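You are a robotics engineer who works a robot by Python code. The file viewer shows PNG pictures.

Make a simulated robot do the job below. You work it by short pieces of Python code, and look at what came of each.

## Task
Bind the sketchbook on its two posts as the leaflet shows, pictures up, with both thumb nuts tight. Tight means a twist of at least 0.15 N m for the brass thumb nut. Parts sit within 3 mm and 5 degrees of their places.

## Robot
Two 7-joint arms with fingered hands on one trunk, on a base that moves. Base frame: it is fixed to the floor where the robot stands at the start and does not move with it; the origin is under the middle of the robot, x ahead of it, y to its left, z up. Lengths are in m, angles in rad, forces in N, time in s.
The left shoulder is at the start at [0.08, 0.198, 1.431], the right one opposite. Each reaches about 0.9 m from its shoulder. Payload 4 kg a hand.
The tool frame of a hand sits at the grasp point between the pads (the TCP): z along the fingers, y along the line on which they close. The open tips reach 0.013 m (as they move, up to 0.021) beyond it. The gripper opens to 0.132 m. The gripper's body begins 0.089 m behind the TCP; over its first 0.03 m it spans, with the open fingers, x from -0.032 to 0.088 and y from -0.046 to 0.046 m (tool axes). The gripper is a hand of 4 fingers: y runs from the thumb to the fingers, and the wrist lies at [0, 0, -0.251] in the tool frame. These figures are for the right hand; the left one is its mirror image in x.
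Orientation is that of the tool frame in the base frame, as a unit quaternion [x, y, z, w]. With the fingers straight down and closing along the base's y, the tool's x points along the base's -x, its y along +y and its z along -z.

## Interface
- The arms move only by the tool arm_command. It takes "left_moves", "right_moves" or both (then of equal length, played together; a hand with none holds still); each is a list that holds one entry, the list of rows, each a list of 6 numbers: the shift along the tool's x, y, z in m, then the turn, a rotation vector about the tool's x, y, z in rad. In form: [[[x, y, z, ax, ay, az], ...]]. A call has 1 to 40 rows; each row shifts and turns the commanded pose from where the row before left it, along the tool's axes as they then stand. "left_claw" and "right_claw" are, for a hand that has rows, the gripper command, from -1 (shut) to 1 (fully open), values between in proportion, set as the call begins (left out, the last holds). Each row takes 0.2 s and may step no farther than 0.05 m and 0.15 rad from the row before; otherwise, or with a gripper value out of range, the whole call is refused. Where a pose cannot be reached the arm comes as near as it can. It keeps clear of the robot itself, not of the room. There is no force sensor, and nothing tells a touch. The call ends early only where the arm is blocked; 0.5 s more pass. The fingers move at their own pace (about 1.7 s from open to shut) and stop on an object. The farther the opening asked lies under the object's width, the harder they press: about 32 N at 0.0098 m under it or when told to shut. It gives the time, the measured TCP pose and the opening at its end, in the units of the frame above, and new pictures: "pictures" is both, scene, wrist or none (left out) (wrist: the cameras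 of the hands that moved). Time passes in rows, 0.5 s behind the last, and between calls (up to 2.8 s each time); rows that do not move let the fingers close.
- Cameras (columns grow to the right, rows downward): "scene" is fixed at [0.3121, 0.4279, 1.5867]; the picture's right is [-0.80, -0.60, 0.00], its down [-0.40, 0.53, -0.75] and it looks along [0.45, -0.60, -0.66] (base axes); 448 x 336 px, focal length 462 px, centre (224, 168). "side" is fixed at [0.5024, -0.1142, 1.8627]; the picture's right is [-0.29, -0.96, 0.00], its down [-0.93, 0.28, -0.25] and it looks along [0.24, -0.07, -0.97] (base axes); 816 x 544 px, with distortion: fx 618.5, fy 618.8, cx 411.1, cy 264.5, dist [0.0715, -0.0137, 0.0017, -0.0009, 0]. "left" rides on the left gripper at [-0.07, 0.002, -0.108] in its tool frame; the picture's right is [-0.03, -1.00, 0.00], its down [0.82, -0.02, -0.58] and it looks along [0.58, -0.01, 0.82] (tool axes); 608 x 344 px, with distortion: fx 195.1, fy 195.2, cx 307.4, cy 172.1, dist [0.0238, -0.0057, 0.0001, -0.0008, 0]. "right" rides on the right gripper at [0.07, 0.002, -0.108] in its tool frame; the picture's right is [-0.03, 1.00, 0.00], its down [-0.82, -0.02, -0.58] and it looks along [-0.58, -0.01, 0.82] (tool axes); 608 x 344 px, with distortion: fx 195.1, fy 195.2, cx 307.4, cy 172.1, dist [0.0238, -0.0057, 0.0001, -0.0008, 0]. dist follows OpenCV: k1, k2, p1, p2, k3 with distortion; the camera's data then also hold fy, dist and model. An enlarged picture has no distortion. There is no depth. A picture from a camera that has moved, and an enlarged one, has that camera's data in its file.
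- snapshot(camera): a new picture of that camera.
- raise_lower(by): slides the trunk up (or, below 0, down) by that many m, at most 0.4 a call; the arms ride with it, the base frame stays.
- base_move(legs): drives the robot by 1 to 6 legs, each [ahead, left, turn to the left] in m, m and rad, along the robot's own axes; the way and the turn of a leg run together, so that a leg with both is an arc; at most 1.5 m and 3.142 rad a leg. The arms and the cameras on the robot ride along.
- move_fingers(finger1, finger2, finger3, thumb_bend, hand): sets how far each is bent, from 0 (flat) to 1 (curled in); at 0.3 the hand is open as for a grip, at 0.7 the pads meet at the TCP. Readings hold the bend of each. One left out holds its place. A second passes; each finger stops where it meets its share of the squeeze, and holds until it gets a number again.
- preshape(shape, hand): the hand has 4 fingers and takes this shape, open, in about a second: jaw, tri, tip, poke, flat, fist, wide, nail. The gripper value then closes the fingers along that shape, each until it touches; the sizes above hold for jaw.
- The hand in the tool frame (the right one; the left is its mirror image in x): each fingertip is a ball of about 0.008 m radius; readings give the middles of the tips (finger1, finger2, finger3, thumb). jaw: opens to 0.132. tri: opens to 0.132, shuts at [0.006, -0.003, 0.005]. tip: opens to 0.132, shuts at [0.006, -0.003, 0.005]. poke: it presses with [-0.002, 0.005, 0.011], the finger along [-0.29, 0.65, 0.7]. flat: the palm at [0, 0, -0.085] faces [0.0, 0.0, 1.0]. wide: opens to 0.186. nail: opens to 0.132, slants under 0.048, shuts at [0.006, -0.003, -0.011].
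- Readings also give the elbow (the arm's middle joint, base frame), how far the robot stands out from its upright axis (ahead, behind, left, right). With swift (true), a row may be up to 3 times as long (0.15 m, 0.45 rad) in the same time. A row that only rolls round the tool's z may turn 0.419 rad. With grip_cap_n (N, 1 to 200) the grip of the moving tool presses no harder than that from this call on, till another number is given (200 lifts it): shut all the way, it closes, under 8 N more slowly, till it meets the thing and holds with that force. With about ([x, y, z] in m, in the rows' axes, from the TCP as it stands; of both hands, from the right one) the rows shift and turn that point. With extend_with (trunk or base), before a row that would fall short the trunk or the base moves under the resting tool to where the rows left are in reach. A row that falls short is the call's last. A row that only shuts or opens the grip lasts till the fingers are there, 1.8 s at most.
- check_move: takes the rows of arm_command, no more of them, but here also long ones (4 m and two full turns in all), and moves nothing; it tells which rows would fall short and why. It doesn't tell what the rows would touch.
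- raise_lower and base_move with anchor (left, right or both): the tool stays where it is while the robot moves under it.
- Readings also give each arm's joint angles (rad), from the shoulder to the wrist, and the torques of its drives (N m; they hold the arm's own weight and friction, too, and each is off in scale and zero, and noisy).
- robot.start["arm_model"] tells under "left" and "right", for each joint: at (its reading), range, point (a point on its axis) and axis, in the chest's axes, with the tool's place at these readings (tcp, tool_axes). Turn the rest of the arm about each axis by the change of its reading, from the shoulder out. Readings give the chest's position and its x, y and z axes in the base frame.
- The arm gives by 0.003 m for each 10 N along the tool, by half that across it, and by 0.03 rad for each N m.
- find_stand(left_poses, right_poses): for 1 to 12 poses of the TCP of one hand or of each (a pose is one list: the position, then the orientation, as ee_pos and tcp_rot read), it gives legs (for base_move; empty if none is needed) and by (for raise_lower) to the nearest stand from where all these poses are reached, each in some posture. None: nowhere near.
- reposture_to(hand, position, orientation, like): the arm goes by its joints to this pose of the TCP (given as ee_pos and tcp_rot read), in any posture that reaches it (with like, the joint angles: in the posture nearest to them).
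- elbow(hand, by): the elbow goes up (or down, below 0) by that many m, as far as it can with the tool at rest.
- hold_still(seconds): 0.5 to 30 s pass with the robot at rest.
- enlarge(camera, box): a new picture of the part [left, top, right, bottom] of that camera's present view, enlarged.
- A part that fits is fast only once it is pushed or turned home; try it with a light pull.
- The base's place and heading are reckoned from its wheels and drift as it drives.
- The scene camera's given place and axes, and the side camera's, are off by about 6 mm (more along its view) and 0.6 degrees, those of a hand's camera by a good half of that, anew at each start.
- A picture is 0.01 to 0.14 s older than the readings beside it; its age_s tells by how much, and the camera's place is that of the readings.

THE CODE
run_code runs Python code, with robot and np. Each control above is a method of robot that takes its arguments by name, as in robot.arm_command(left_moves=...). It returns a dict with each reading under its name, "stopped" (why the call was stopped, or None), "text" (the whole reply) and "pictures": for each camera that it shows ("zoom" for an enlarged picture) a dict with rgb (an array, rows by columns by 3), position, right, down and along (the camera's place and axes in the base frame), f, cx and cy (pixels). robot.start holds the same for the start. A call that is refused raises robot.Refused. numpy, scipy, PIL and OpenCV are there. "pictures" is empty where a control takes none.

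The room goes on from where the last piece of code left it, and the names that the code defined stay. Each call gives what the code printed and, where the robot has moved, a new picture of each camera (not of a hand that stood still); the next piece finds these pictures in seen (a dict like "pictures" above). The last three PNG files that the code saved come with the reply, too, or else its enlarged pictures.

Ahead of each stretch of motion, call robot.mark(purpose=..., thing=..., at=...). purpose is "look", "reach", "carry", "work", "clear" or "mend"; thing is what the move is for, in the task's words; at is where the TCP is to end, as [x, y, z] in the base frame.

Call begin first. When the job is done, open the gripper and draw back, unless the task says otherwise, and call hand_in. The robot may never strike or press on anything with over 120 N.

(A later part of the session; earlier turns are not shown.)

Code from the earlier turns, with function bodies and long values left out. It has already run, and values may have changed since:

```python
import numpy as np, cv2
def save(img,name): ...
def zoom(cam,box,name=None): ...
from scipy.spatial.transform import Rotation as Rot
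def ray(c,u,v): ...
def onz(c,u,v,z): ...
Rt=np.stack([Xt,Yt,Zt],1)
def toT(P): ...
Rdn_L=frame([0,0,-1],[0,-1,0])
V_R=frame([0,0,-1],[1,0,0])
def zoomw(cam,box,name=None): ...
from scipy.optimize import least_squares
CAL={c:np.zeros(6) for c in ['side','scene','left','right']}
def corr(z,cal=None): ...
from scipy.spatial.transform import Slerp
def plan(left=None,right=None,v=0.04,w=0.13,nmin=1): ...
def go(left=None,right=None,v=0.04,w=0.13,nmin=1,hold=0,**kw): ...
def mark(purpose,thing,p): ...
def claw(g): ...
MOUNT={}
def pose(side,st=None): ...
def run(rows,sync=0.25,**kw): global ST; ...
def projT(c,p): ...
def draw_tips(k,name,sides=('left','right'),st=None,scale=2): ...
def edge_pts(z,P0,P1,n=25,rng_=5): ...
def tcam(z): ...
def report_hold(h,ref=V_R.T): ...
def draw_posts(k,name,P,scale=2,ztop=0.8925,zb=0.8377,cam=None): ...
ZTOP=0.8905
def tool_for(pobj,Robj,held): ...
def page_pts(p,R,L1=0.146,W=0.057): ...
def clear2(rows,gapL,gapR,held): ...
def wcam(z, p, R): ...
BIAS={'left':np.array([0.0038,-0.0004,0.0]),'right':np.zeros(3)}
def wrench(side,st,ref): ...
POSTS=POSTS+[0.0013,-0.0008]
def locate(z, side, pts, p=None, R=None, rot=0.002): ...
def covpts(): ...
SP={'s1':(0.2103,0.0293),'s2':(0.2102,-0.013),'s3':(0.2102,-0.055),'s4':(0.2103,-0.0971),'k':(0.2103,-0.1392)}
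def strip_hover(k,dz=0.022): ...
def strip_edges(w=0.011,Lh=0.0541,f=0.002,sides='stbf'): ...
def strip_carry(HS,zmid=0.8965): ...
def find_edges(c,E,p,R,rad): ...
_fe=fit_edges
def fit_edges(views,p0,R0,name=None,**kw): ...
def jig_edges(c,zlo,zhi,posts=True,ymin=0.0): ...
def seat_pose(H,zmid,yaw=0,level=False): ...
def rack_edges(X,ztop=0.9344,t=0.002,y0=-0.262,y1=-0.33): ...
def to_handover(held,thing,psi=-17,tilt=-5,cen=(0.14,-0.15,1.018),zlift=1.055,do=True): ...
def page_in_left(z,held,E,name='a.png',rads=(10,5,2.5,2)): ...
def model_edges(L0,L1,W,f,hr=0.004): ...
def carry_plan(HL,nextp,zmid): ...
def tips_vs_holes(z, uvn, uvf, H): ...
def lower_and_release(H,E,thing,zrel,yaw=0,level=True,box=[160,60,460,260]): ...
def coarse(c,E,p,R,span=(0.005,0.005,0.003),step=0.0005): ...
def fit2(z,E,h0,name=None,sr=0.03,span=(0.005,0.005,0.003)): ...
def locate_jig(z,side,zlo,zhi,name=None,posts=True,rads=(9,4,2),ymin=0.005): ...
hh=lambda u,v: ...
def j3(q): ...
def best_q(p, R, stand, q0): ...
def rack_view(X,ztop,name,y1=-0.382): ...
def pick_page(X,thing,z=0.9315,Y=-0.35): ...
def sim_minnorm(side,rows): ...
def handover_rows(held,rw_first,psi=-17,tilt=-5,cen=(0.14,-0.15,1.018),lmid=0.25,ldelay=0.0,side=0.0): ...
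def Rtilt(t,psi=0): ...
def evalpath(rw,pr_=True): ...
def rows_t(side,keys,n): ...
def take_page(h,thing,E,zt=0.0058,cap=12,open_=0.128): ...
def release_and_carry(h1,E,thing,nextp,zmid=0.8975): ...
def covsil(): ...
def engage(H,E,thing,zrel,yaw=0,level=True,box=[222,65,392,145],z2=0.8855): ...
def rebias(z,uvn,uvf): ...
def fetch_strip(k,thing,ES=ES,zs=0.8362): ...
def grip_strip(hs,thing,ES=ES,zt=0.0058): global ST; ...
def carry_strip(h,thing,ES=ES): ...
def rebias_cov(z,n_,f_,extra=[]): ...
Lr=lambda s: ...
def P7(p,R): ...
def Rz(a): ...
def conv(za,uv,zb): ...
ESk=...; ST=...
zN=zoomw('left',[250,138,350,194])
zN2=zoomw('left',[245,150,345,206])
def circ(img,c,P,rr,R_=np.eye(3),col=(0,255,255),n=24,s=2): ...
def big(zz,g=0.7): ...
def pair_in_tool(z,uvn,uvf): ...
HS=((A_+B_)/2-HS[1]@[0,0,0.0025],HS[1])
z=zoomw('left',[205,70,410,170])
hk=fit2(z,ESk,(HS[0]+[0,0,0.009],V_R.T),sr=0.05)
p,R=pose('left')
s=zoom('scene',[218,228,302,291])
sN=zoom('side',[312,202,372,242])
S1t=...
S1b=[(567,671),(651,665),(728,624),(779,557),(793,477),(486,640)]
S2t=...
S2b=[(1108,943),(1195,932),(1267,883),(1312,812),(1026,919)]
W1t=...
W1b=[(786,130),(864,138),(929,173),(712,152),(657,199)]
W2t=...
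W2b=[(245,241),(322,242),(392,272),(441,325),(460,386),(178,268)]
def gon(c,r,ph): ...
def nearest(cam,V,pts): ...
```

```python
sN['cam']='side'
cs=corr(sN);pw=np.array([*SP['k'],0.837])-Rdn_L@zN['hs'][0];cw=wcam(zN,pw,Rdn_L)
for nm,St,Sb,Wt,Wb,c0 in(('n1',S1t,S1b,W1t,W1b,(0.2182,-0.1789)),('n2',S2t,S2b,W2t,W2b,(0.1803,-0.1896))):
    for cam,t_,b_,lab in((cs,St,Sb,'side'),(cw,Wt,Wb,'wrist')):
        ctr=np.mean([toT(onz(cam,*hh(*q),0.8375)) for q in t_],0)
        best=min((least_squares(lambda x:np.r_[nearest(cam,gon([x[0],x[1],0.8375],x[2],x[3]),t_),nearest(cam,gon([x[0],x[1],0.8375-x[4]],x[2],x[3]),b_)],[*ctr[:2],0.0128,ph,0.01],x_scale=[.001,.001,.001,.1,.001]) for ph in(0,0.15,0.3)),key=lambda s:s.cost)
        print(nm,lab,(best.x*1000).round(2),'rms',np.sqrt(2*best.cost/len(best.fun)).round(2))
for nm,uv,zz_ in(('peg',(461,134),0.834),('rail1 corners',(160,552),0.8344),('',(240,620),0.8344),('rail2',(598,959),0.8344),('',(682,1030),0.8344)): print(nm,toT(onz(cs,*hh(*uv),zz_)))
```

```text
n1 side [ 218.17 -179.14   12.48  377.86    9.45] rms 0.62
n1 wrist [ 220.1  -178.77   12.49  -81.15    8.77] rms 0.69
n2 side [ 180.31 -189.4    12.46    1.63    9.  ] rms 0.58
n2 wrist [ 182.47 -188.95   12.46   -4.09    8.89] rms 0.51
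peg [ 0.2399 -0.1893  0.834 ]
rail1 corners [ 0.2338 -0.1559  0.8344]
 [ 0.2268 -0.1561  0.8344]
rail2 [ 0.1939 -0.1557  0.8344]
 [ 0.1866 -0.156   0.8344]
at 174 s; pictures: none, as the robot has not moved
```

```python
print(CAL['left'],MOUNT['left'],ST['left_fingertips'],ST['left_bend'])
za=zoomw('left',[150,100,250,200]);zb=zoomw('left',[365,100,465,200])
def tips_img(zz):
    img=big(zz,0.6);c=tcam(zz);o=toT(c['position'])
    for t in zz['st']['left_fingertips']:
        t=np.array(t);d=(t-o)/np.linalg.norm(t-o);e1=np.cross(d,[1,0,0]);e1/=np.linalg.norm(e1);circ(img,c,t,0.008,np.stack([e1,np.cross(d,e1),d],1),n=40)
    return img
save(np.hstack([tips_img(za),tips_img(zb)]),'a.png')
```

```text
[ 0.0012  0.001  -0.0063 -0.0036 -0.0002 -0.0056] (array([-0.0698,  0.002 , -0.1076]), array([[-0.0247,  0.8162,  0.5772],
       [-0.9997, -0.0207, -0.0136],
       [ 0.0009, -0.5774,  0.8165]])) [[-0.0179, 0.0685, 0.0053], [0.0179, 0.0685, 0.0055], [0.0179, -0.0691, 0.005], [-0.0182, -0.0692, 0.0055]] [0.34, 0.33, 0.33, 0.33]
at 174 s; pictures: none, as the robot has not moved
```

```python
ia,ib=tips_img(za),tips_img(zb);print(ia.shape)
save(ia,'b.png');save(ib,'c.png')
```

```text
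(692, 1216, 3)
at 174 s; pictures: b.png, c.png
```

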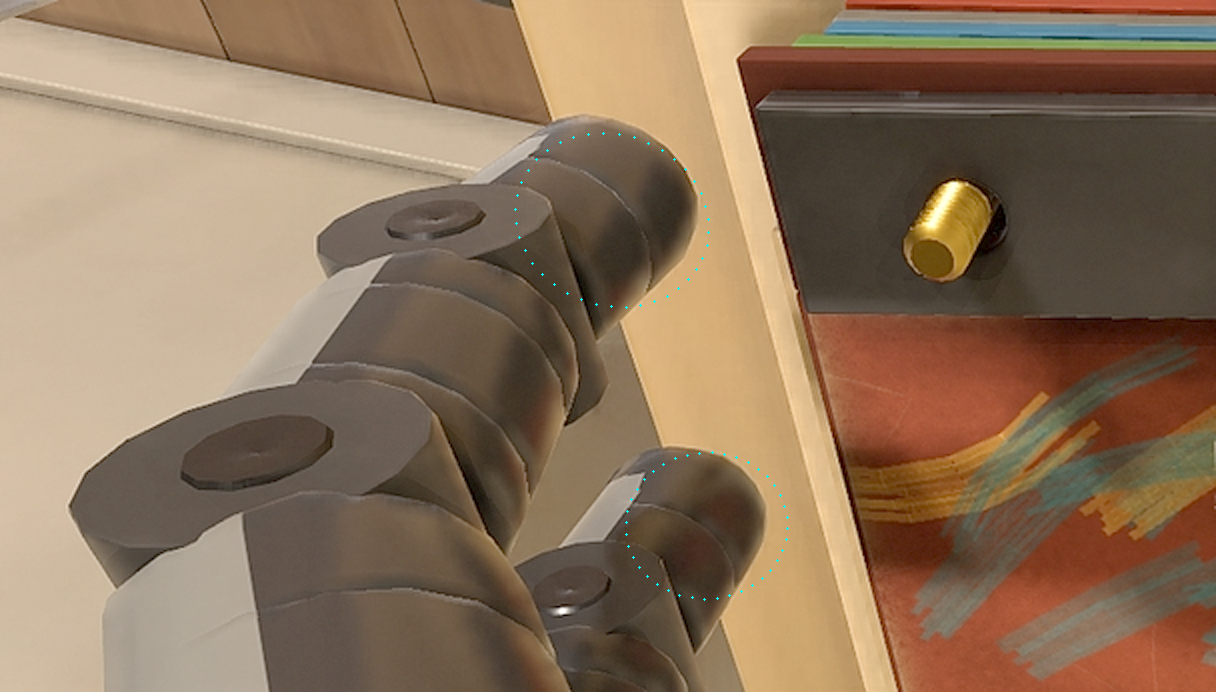

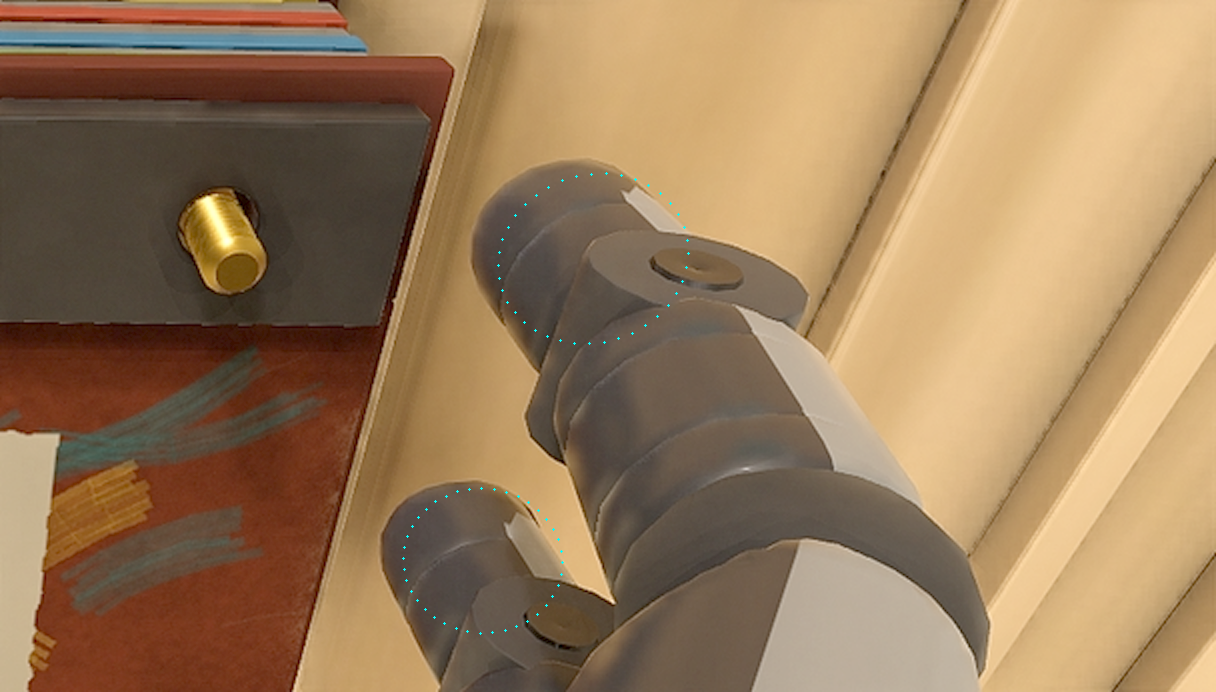

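```python
CAL0={k:np.array(v).copy() for k,v in CAL.items()}
sil=[(za,0,[(585,116),(630,122),(665,143),(688,172),(697,203),(690,238),(668,272)]),(za,1,[(675,447),(712,451),(742,468),(760,492),(766,517),(758,548),(740,577)]),
     (zb,3,[(580,160),(540,166),(505,184),(481,212),(473,245),(480,280),(495,305)]),(zb,2,[(470,482),(435,487),(406,501),(387,523),(381,548),(386,576)])]
def resf(x):
    CAL['left']=CAL0['left']+np.r_[MOUNT['left'][1].T@x[:3],0,0,0];o_=[]
    for zz,i,pts in sil:
        c=tcam(zz);t=np.array(zz['st']['left_fingertips'][i])
        for q in pts:
            o,d=ray(c,*hh(*q));o=toT(o);d=Rt.T@d;d/=np.linalg.norm(d);o_.append((np.linalg.norm(np.cross(t-o,d))-x[3])/0.0003)
    return np.r_[o_,x[:2]/0.003,x[2]/0.0015,(x[3]-0.008)/0.0004]
s=least_squares(resf,[0,0,0,0.008],x_scale=0.001);print((s.x*1000).round(2),(resf(s.x)[:-4]*0.3).round(1))
```

```text
[ 0.78 -2.08 -0.4   8.29] [ 0.3  0.8  0.9  0.9  0.7  0.2 -0.  -0.6 -0.7 -0.7 -0.6 -0.5 -0.5  0.1 -0.   0.1  0.4  0.4  0.2 -0.2 -0.2 -0.5 -0.6 -0.2  0.1  0.2  0.1]
at 174 s; pictures: none, as the robot has not moved
```

```python
resf(s.x);print(CAL['left'])
rebias(z,hh(251,447),hh(923,460));BIASP=BIAS['left'].copy()
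RN,TN=0.0125,0.009
def Rpsi(deg): return Rz(np.radians(deg-90))@Rdn_L
Rup=np.diag([1.,-1,-1])
def nut_edges(c,p,R,hide=0,hole=True,bottom=True):
    # origin: middle of the top face; object z up
    o=R.T@(toT(c['position'])-p);E=[];V=gon([0,0,0],RN,0)
    for i in range(14):
        a,b=V[i],V[(i+1)%14];m=(a+b)/2;n=m/np.linalg.norm(m);t=(b-a)/np.linalg.norm(b-a)
        if hide and abs((R@n)[1])>np.cos(np.radians(hide)): continue
        facing=n@(o-m)>0
        if facing and not bottom: continue
        for f in(0.25,0.5,0.75): E.append((tuple(a+(b-a)*f-[0,0,TN*facing]),tuple(t)))
    if hole:
        for a in np.linspace(0,2*np.pi,20,endpoint=False):
            n=np.array([np.cos(a),np.sin(a),0])
            if n@o>0.2*np.linalg.norm(o[:2]): E.append((tuple(0.0033*n),(-n[1],n[0],0)))
    return E
def fit_nut(zz,p0,hide=0,name=None,span=(0.005,0.005,0.003),sr=0.03,R0=Rup,phases=(0,0.075,0.15,0.225,0.3,0.375),bottom=True):
    import io,contextlib
    c=tcam(zz);best=None
    for ph in phases:
        R=R0@Rz(ph);E=nut_edges(c,np.array(p0),R,hide,bottom=bottom)
        with contextlib.redirect_stdout(io.StringIO()):
            p=coarse(c,E,np.array(p0),R,span=span);E=nut_edges(c,p,R,hide,bottom=bottom);p,R=_fe([(c,E)],p,R,rads=(5,3,2),sr=sr)
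        ms=find_edges(c,E,p,R,2);e=np.array([abs((projT(c,p+R@np.array(q))-u)@n) for q,n,u in ms]);sc=np.exp(-(e/0.5)**2).sum()/len(E)
        if best is None or sc>best[0]: best=(sc,p,R,E)
    sc,p,R,E=best;rv=np.degrees(np.cross([0,0,-1.],R[:,2]))
    print('nut top in tool',(p*1000).round(2),'tilt',rv[:2].round(1),'phase %.1f'%(np.degrees(np.arctan2(R[1,0],R[0,0]))%(360/14)),'score %.2f'%sc)
    if name:
        img=big(zz,0.85)
        for e in E:
            u=(projT(c,p+R@np.array(e[0]))+0.5)*2-0.5;cv2.circle(img,(int(round(u[0])),int(round(u[1]))),1,(0,255,255),-1)
        save(img,name)
    return p,R
NUT={'n1':np.array([0.21817,-0.17914,0.8375]),'n2':np.array([0.18031,-0.1894,0.8375])}
for zz,nm in((zN,'a.png'),(zN2,'b.png')):
    p,R=zz['pose']
    for k in NUT:
        pn,Rn=fit_nut(zz,R.T@(NUT[k]-p-BIASP),name=nm if k=='n1' else None);print(k,'bias',((NUT[k]-R@pn-p)*1000).round(1))
```

```text
[ 0.0033  0.0019 -0.0061 -0.0036 -0.0002 -0.0056]
res [-0.   0.6  0.  -0.6] shift mm [ 0.97  1.91 -1.23] turn [-0.    0.01  0.01]
nut top in tool [ 20.06 -11.03  24.26] tilt [0.  0.1] phase 17.3 score 0.97
n1 bias [ 0.4 -1.3 -3.1]
nut top in tool [30.45 26.76 24.56] tilt [-0.3 -0.1] phase 12.9 score 0.96
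n2 bias [ 0.3 -1.2 -2.8]
nut top in tool [ 23.27 -11.51   4.53] tilt [0.1 0.1] phase 17.3 score 0.96
n1 bias [ 0.8 -0.6 -4.1]
nut top in tool [33.67 26.29  4.79] tilt [-0.3 -0.6] phase 12.9 score 0.92
n2 bias [ 0.7 -0.5 -3.8]
at 174 s; pictures: a.png, b.png
```

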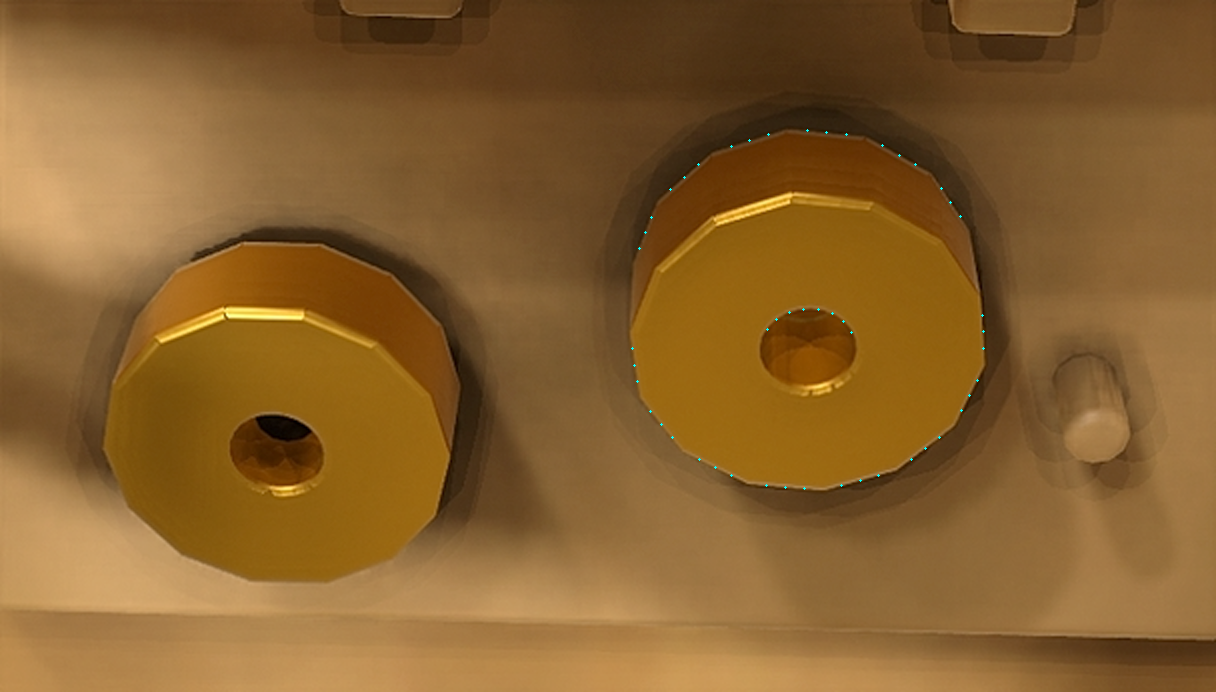

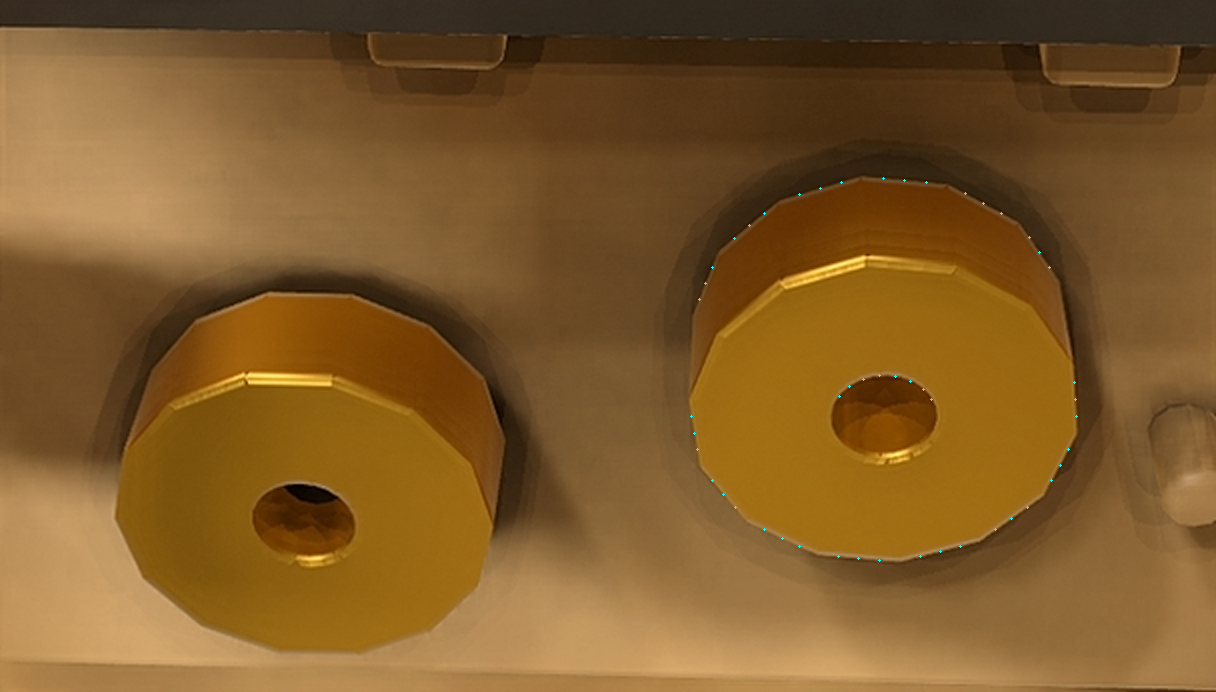

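```python
BIAST=np.array([0.0006,-0.0009,-0.0035])
PIN=np.array([-0.018,0,0.0])
def tcp_for(ptop,R,zt,B,pin=None):
    pin=PIN if pin is None else pin
    return np.array(ptop)-R@np.array([pin[0],pin[1],zt])-B
def fetch_nut(k,psi,first=None):
    p,R=pose('left');Rg=Rpsi(psi);t=tcp_for(NUT[k],Rg,0.0265,BIAST)
    Rm=Slerp([0,1],Rot.from_matrix([R,Rg]))
    wp=[(p+0.35*(t-p)*[1,1,0]+[0,0,0.002],Rm(0.35).as_matrix()),([*(p+0.85*(t-p))[:2],0.897],Rm(0.88).as_matrix()),(t,Rg,0.02)]
    rows=plan(left=wp,w=0.145);clear2(rows,0.1,0.02,None)
    r=robot.check_move(left_moves=[plan(left=wp+[(t-[0,0,0.025],Rg)])['left']]);print(len(rows['left']),r['text'][:300])
    if 'every row is in reach' not in r['text']: return None
    mark('reach','brass thumb nut',t-[0,0,0.022]);run(rows,sync=0,left_claw=claw(0.034),grip_cap_n=14)
    print(ST['left_fingertips'])
    zz=zoomw('left',[255,85,355,175]);p,R=pose('left')
    return fit_nut(zz,R.T@(NUT[k]-p-BIAST),name='a.png')
p,R=pose('left');t=p+[0.012,-0.008,0.027]
mark('clear','black strip',t);go(left=[(p+[0,0,0.016],Rdn_L),(t,Rdn_L)],v=0.02,sync=0)
hn=fetch_nut('n1',194)
```

```text
left p [ 0.0109 -0.0243  0.9199] d [-0.8  3.1  0.6] dR [ 0.16 -0.04 -0.05] gap 0.1219 q [-0.607, -0.496, 1.03, 1.491, 1.962, 2.733, -0.36]
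hand-hand 0.104 left-rack 0.041 right-rack -0.007 right-wall 0.053
 posts [0.123 0.128 0.134 0.139 0.145 0.152 0.158 0.164 0.169 0.175 0.181 0.187 0.189 0.191] 0.016178596421998433
16 every row is in reach
left fingertips at the last pose, as now bent (base frame): [[0.919, -0.133, 0.837], [0.946, -0.108, 0.837], [0.849, -0.009, 0.836], [0.824, -0.034, 0.835]]
left p [ 0.2328 -0.1747  0.8653] d [-2.3 -0.8 -2.2] dR [-0.03 -0.23 -0.25] gap 0.0334 q [-0.503, 0.948, -0.108, 0.714, 2.539, 1.88, 1.927]
[[-0.0184, 0.0249, 0.0056], [0.0182, 0.0256, 0.0045], [0.0178, -0.0252, 0.005], [-0.018, -0.0249, 0.0055]]
nut top in tool [-17.73  -0.37  25.96] tilt [0.  0.4] phase 18.1 score 0.93
at 179 s; pictures: scene, left, side, a.png
```

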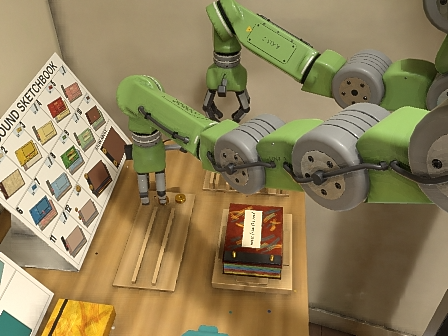

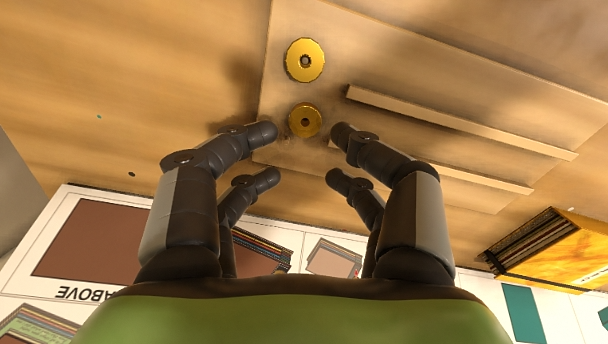

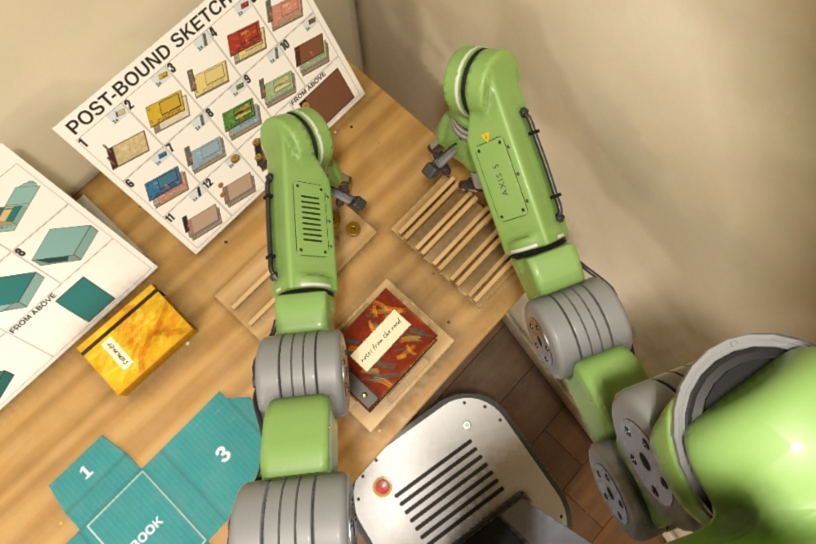

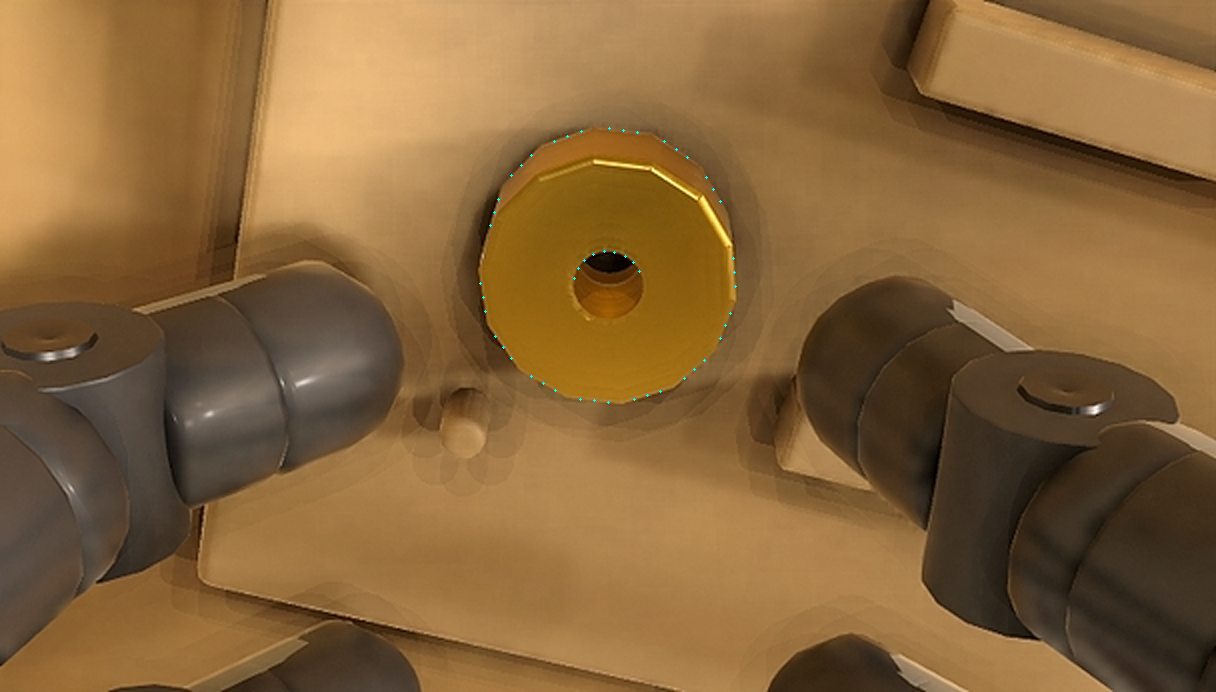

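```python
NB=[255,95,355,175]
def grip_nut(hn,zt=0.0053):
    p,R=pose('left');t=p+R@(hn[0]-np.array([-0.018,0.0,zt]));ref=ST
    mark('reach','brass thumb nut',t);go(left=[(t,R)],v=0.012,sync=0);print('force',wrench('left',ST,ref))
    zz=zoomw('left',NB);h=fit_nut(zz,[-0.018,0,zt],name='a.png',span=(0.003,0.003,0.003),hide=20)
    if h[0][2]>0.0058 or abs(h[0][0]+0.018)>0.0025: print('not closing');return h,False
    run({'left':[[0.]*6]},sync=0,left_claw=-1,grip_cap_n=14);print(ST['left_fingertips'],ST['left_bend'])
    zz=zoomw('left',NB);h=fit_nut(zz,h[0],name='b.png',span=(0.002,0.002,0.002),hide=35)
    return h,True
hn2,ok=grip_nut(hn)
```

```text
left p [ 0.2361 -0.1745  0.8447] d [ 0.9 -1.  -2.1] dR [-0.03 -0.23 -0.25] gap 0.0334 q [-0.499, 0.997, -0.155, 0.62, 2.599, 1.754, 1.984]
force [ 0.8883 -0.7168 -0.8901]
nut top in tool [-18.91   0.17   5.27] tilt [0.1 0.3] phase 18.1 score 0.96
left p [ 0.2361 -0.1743  0.8445] d [ 0.9 -0.9 -2.3] dR [-0.03 -0.23 -0.25] gap 0.0174 q [-0.499, 0.997, -0.155, 0.618, 2.599, 1.752, 1.984]
[[-0.0184, 0.0204, 0.0049], [0.0178, 0.0118, 0.0051], [0.0184, -0.0119, 0.0052], [-0.0182, -0.0195, 0.0054]] [0.62, 0.68, 0.68, 0.63]
nut top in tool [-18.92   0.52   5.11] tilt [0.2 0.3] phase 17.8 score 0.96
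at 181 s; pictures: scene, left, side, a.png, b.png
```

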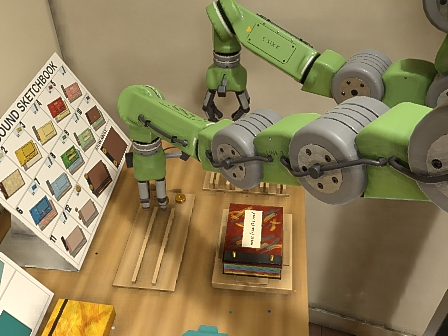

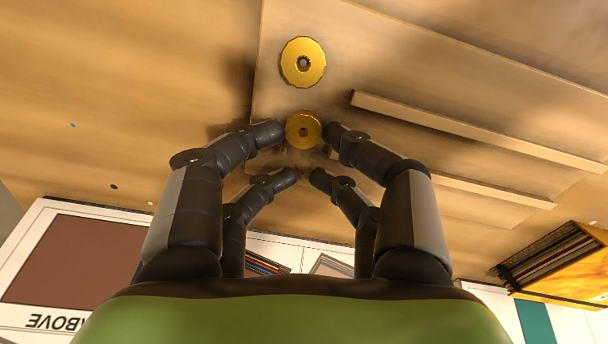

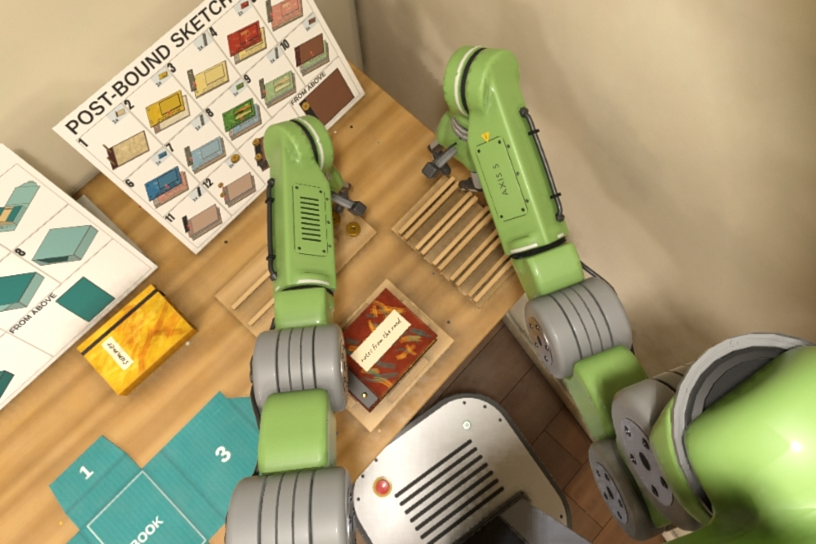

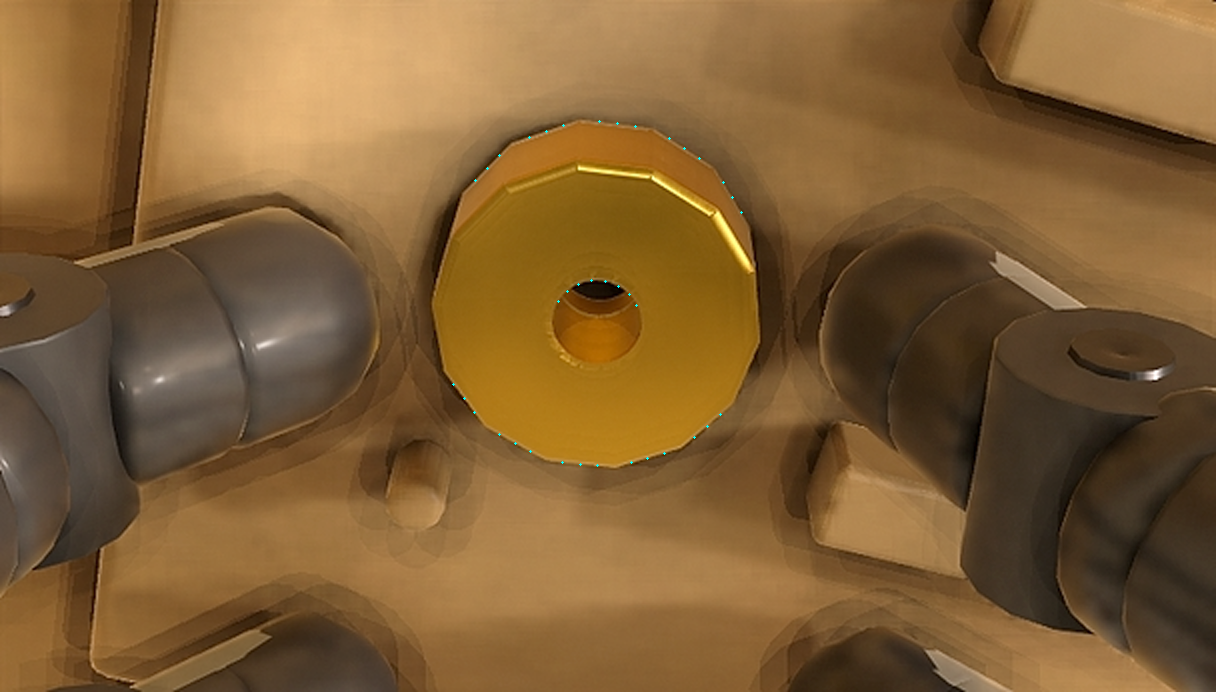

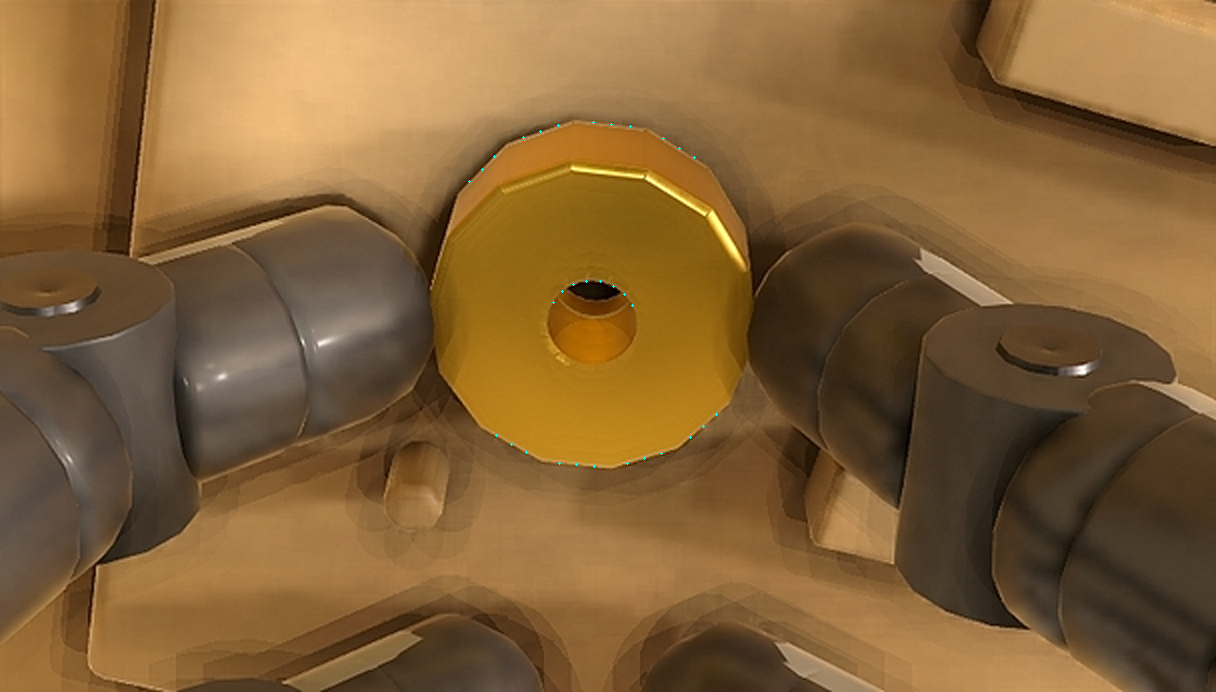

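```python
p,R=pose('left');mark('carry','brass thumb nut',[POSTS[0][0],POSTS[0][1]+0.018,0.905])
go(left=[(p+[0,0,0.022],R)],v=0.008,sync=0);print(ST['left_fingertips'],ST['left_bend'])
zz=zoomw('left',NB);hn3=fit_nut(zz,hn2[0],name='b.png',span=(0.002,0.002,0.003),hide=35,sr=0.08)
```

```text
left p [ 0.2334 -0.1738  0.8693] d [-1.8 -0.3  0.5] dR [ 0.08 -0.24  0.11] gap 0.0145 q [-0.501, 0.923, -0.089, 0.742, 2.522, 1.911, 1.918]
[[-0.0186, 0.017, 0.0034], [0.0179, 0.0048, 0.0041], [0.0183, -0.0051, 0.0039], [-0.0185, -0.0164, 0.0048]] [0.65, 0.71, 0.72, 0.64]
nut top in tool [-19.23  -0.05   4.68] tilt [-0.8  0.4] phase 12.7 score 0.89
at 183 s; pictures: scene, left, side, b.png
```

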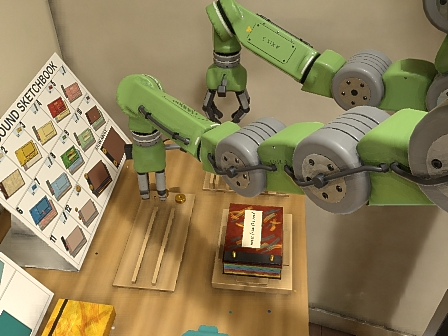

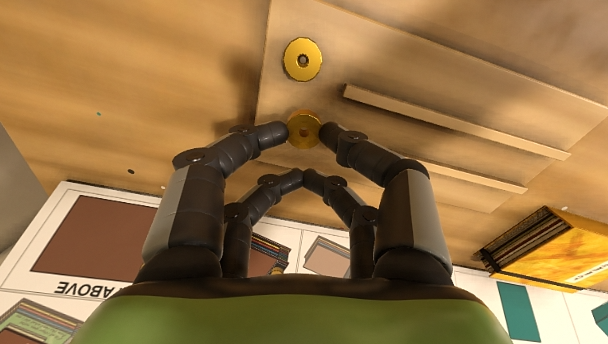

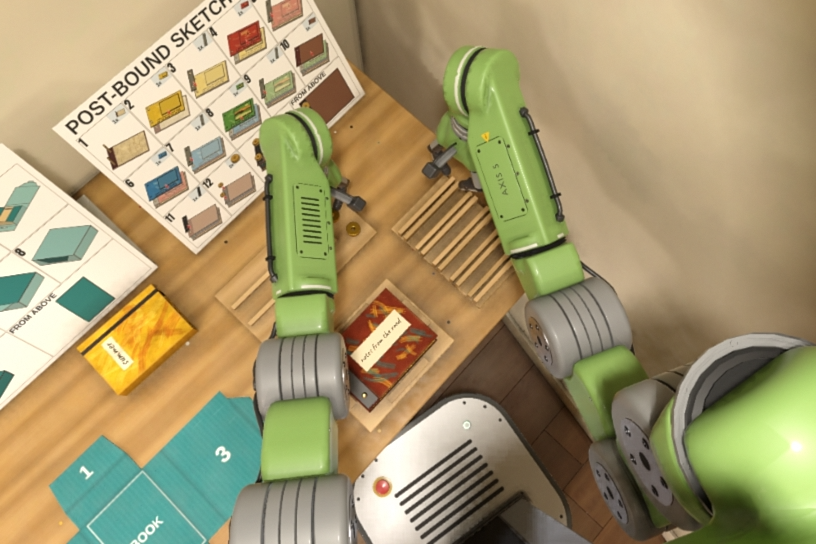

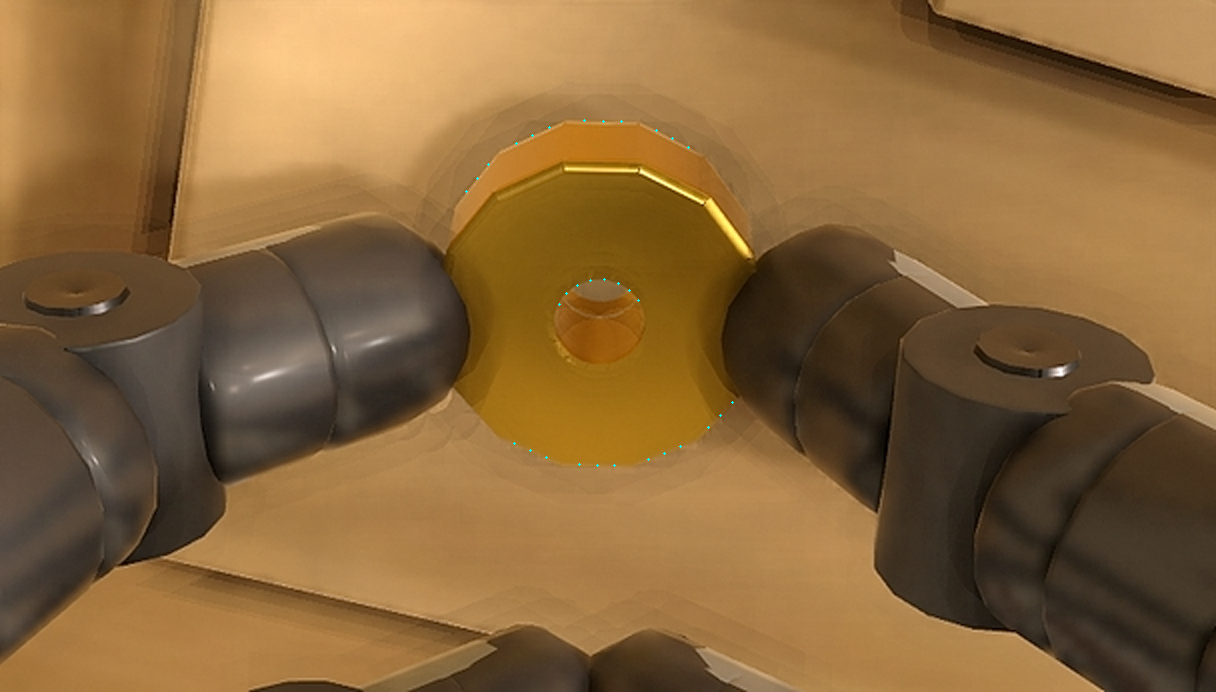

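```python
def carry_nut(h,i,psi,clr=0.005):
    p,R=pose('left');Rg=Rpsi(psi);t=tcp_for(np.r_[POSTS[i],ZTOP+clr+TN],Rg,h[0][2],BIASP,h[0])
    Rm=Slerp([0,1],Rot.from_matrix([R,Rg]))
    wp=[([*(p+0.15*(t-p))[:2],0.898],Rm(0.15).as_matrix()),([*(p+0.5*(t-p))[:2],0.923],Rm(0.55).as_matrix()),([*(p+0.92*(t-p))[:2],0.921],Rm(0.97).as_matrix()),(t,Rg,0.015)]
    rows=plan(left=wp,w=0.14);clear2(rows,0.03,0.02,None)
    r=robot.check_move(left_moves=[rows['left']]);print(len(rows['left']),r['text'][:30])
    if 'every row is in reach' not in r['text']: print(r['text']);return None
    mark('carry','brass thumb nut',t-[0,0,clr]);run(rows,sync=0);print(ST['left_fingertips'],ST["left joints allow a turn about the tool's z of"] if "left joints allow a turn about the tool's z of" in ST else '')
    zz=zoomw('left',NB);hn=fit_nut(zz,h[0],name='b.png',span=(0.002,0.002,0.002),hide=35,sr=0.08)
    return hn
HN=carry_nut(hn3,0,277)
z=zoomw('left',[190,70,450,190]);save(big(z,0.8),'a.png')
s=zoom('scene',[218,228,302,291]);save(cv2.resize(s['rgb'],None,fx=2,fy=2,interpolation=cv2.INTER_CUBIC),'c.png')
```

```text
hand-hand 0.092 left-rack 0.057 right-rack -0.007 right-wall 0.053
 posts [0.074 0.062 0.05  0.039 0.029 0.022 0.018 0.018 0.018 0.016 0.012 0.008 0.007 0.006] 0.005907275504314451
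14 every row is in reach
left fin
left p [0.034  0.0191 0.9105] d [0.  2.5 0.1] dR [ 0.06 -0.1   0.24] gap 0.0144 q [-0.459, -0.435, 0.822, 1.674, 1.836, 2.869, 2.637]
[[-0.0186, 0.017, 0.0034], [0.0179, 0.0048, 0.0041], [0.0183, -0.0051, 0.0039], [-0.0187, -0.0176, 0.0062]] [6.109, -0.349]
nut top in tool [-18.45  -0.02   5.72] tilt [-1.  -0.1] phase 9.6 score 0.76
at 186 s; pictures: scene, left, side, b.png, a.png, c.png
```

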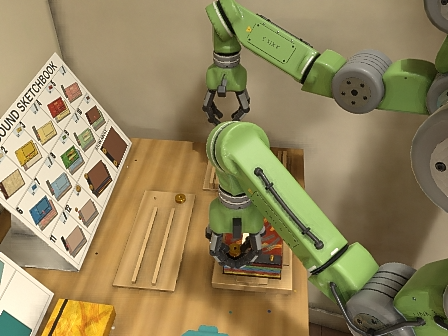

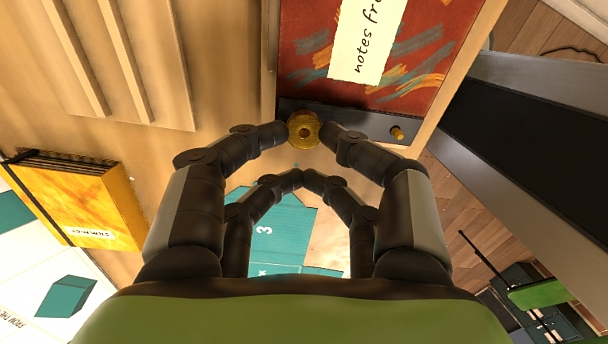

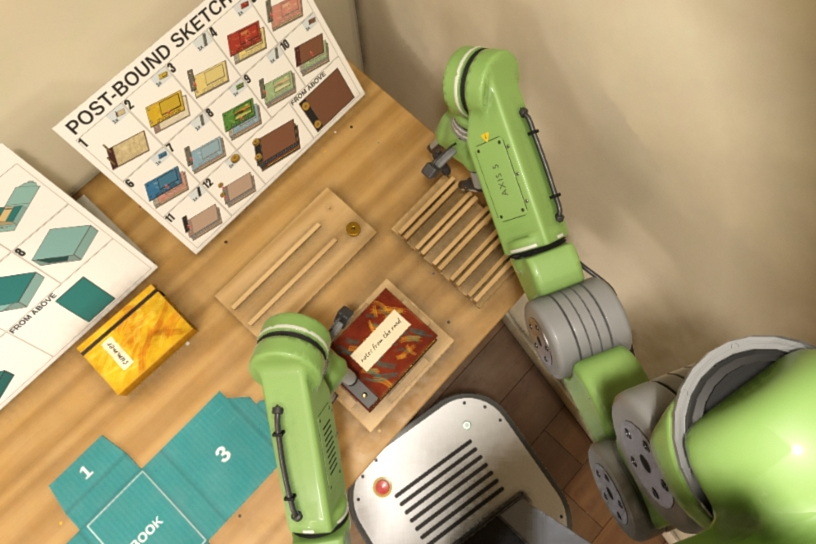

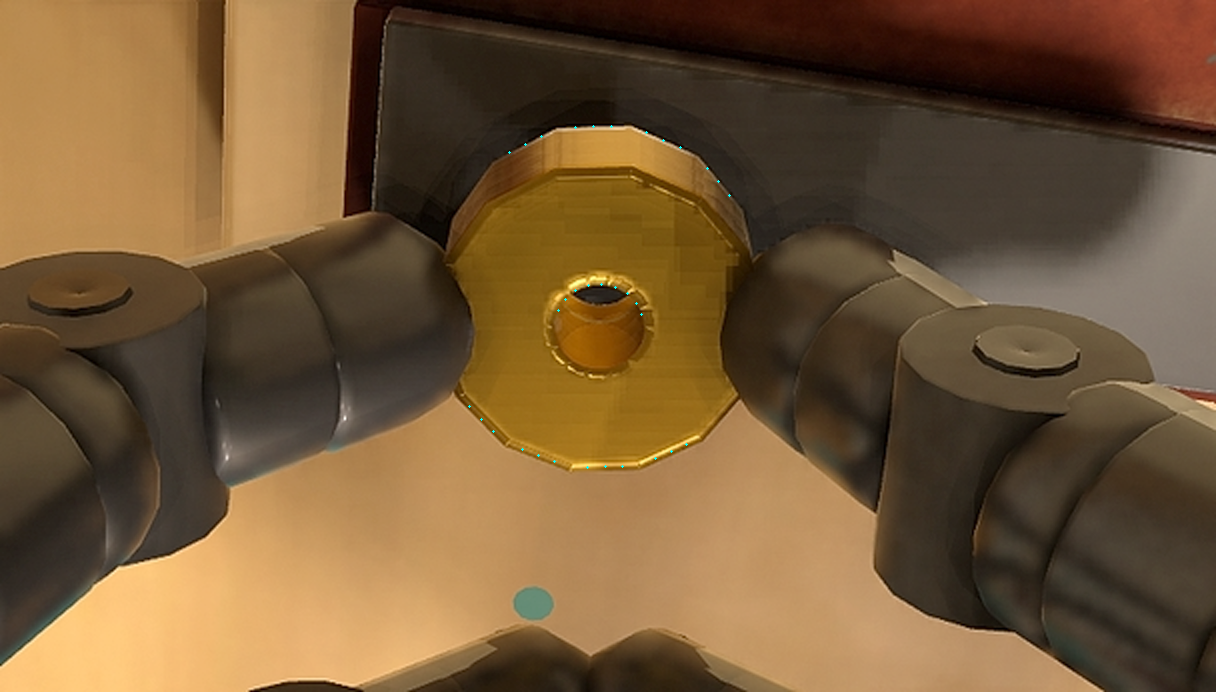

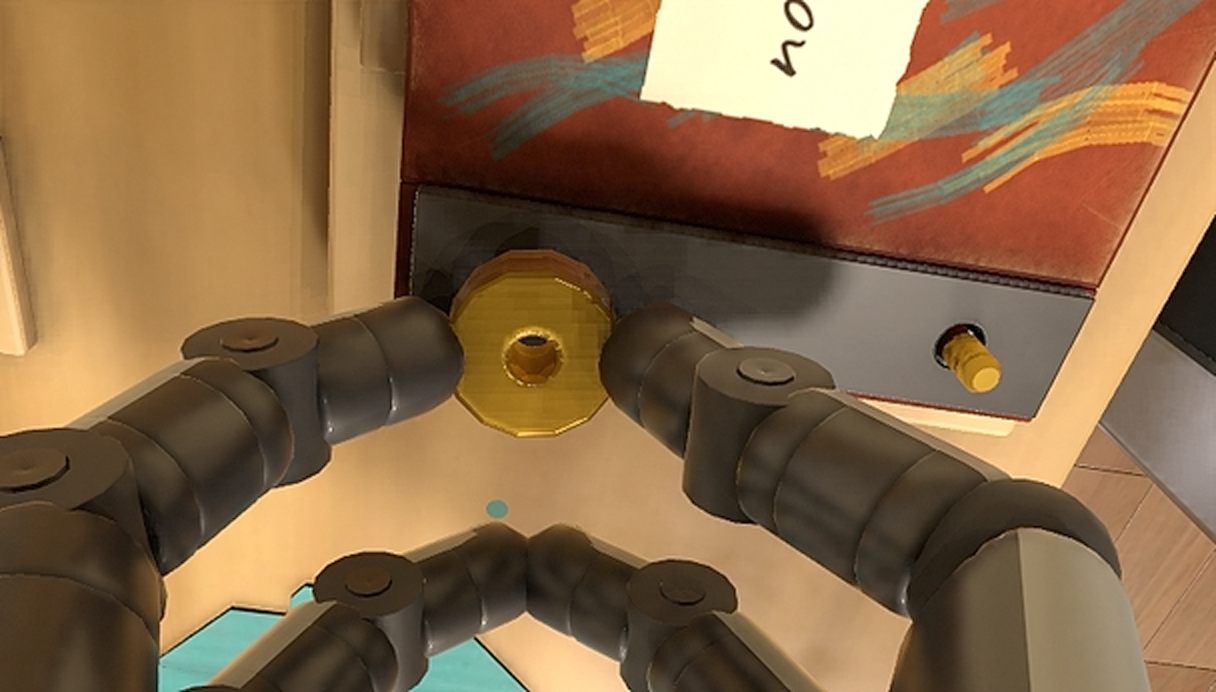

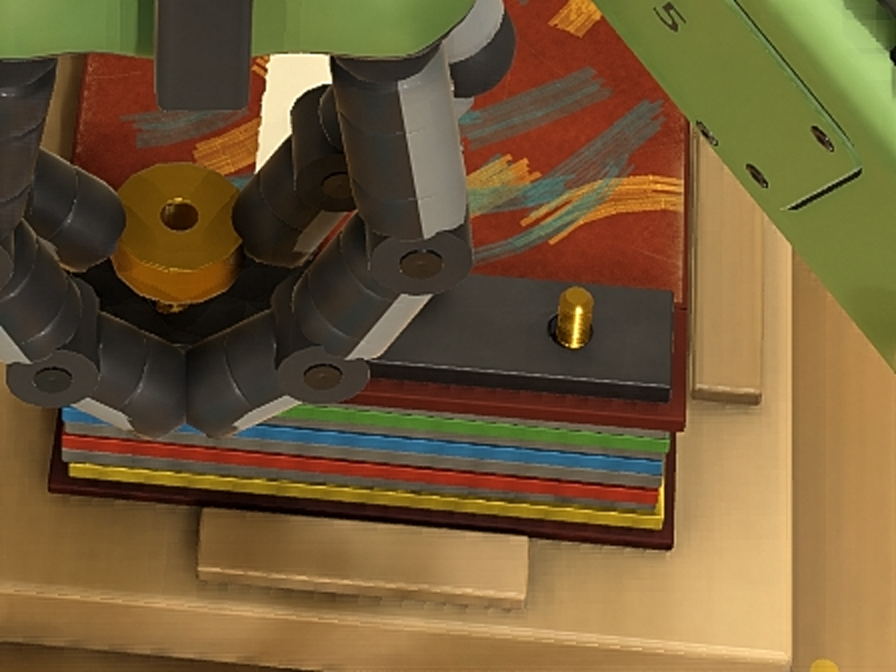

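```python
zo=zoomw('left',[205,70,410,170])   # only for its camera data: the same box as the earlier picture of the strip
p0=np.array([-0.0003,-0.0195,0.8923]);x0=locate(zo,'left',[(np.r_[POSTS[1],ZTOP],*hh(251,447)),(np.r_[POSTS[0],ZTOP],*hh(923,460))],p=p0,R=Rdn_L,rot=0.02)
c0=wcam(zo,p0+x0[:3],Rot.from_rotvec(x0[3:]).as_matrix()@Rdn_L)
uv=[(103,321),(1091,331),(1049,506),(146,496)]
for zt in(0.879,0.8798,0.8806):
    SC=np.array([toT(onz(c0,*hh(*q),zt)) for q in uv]);print(zt,np.linalg.norm(SC[0]-SC[1]),np.linalg.norm(SC[2]-SC[3]),np.linalg.norm(SC[0]-SC[3]))
SC=np.array([toT(onz(c0,*hh(*q),0.8798)) for q in uv]);print(SC)
x=locate(z,'left',[(np.r_[POSTS[1],ZTOP],*hh(986,377)),(SC[2],*hh(417,186)),(SC[3],*hh(1094,297)),(SC[0],*hh(1033,419))],rot=0.005)
p,R=pose('left');Rr=Rot.from_rotvec(x[3:]).as_matrix()@R
nt=p+x[:3]+Rr@HN[0];print('nut top - post top (mm)',((nt-np.r_[POSTS[0],ZTOP])*1000).round(2))
s['cam']='scene';c=corr(s);d0=np.array(hh(174,261))-projT(c,np.r_[POSTS[0],ZTOP]);print(d0,np.array(hh(576,297))-projT(c,np.r_[POSTS[1],ZTOP]),'nut predicted',((projT(c,nt)+d0+0.5)*2-0.5).round(1))
zh=zoomw('left',NB);save(big(zh,0.8),'a.png')
```

```text
res [ 0.  -0.1 -0.   0.1] shift mm [ 1.    1.95 -1.26] turn [-0.   -0.19 -0.39]
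0.879 0.10908998777802495 0.10946820133809003 0.02158125913325134
0.8798 0.10839607731957825 0.10877188510116442 0.021443982910895533
0.8806 0.10770216686113145 0.10807556886423873 0.02130670668853968
[[-0.0522  0.0088  0.8798]
 [ 0.0561  0.0102  0.8798]
 [ 0.0568 -0.0114  0.8798]
 [-0.052  -0.0126  0.8798]]
res [ 0.3  0.  -0.5  1.3  0.   0.2  0.3 -1.7] shift mm [-0.09  3.47 -0.44] turn [-0.05 -0.23  0.7 ]
nut top - post top (mm) [-0.88  2.37 13.78]
[-0.598   1.2723] [-1.102   1.8903] nut predicted [178.8 222.6]
at 186 s; pictures: a.png
```

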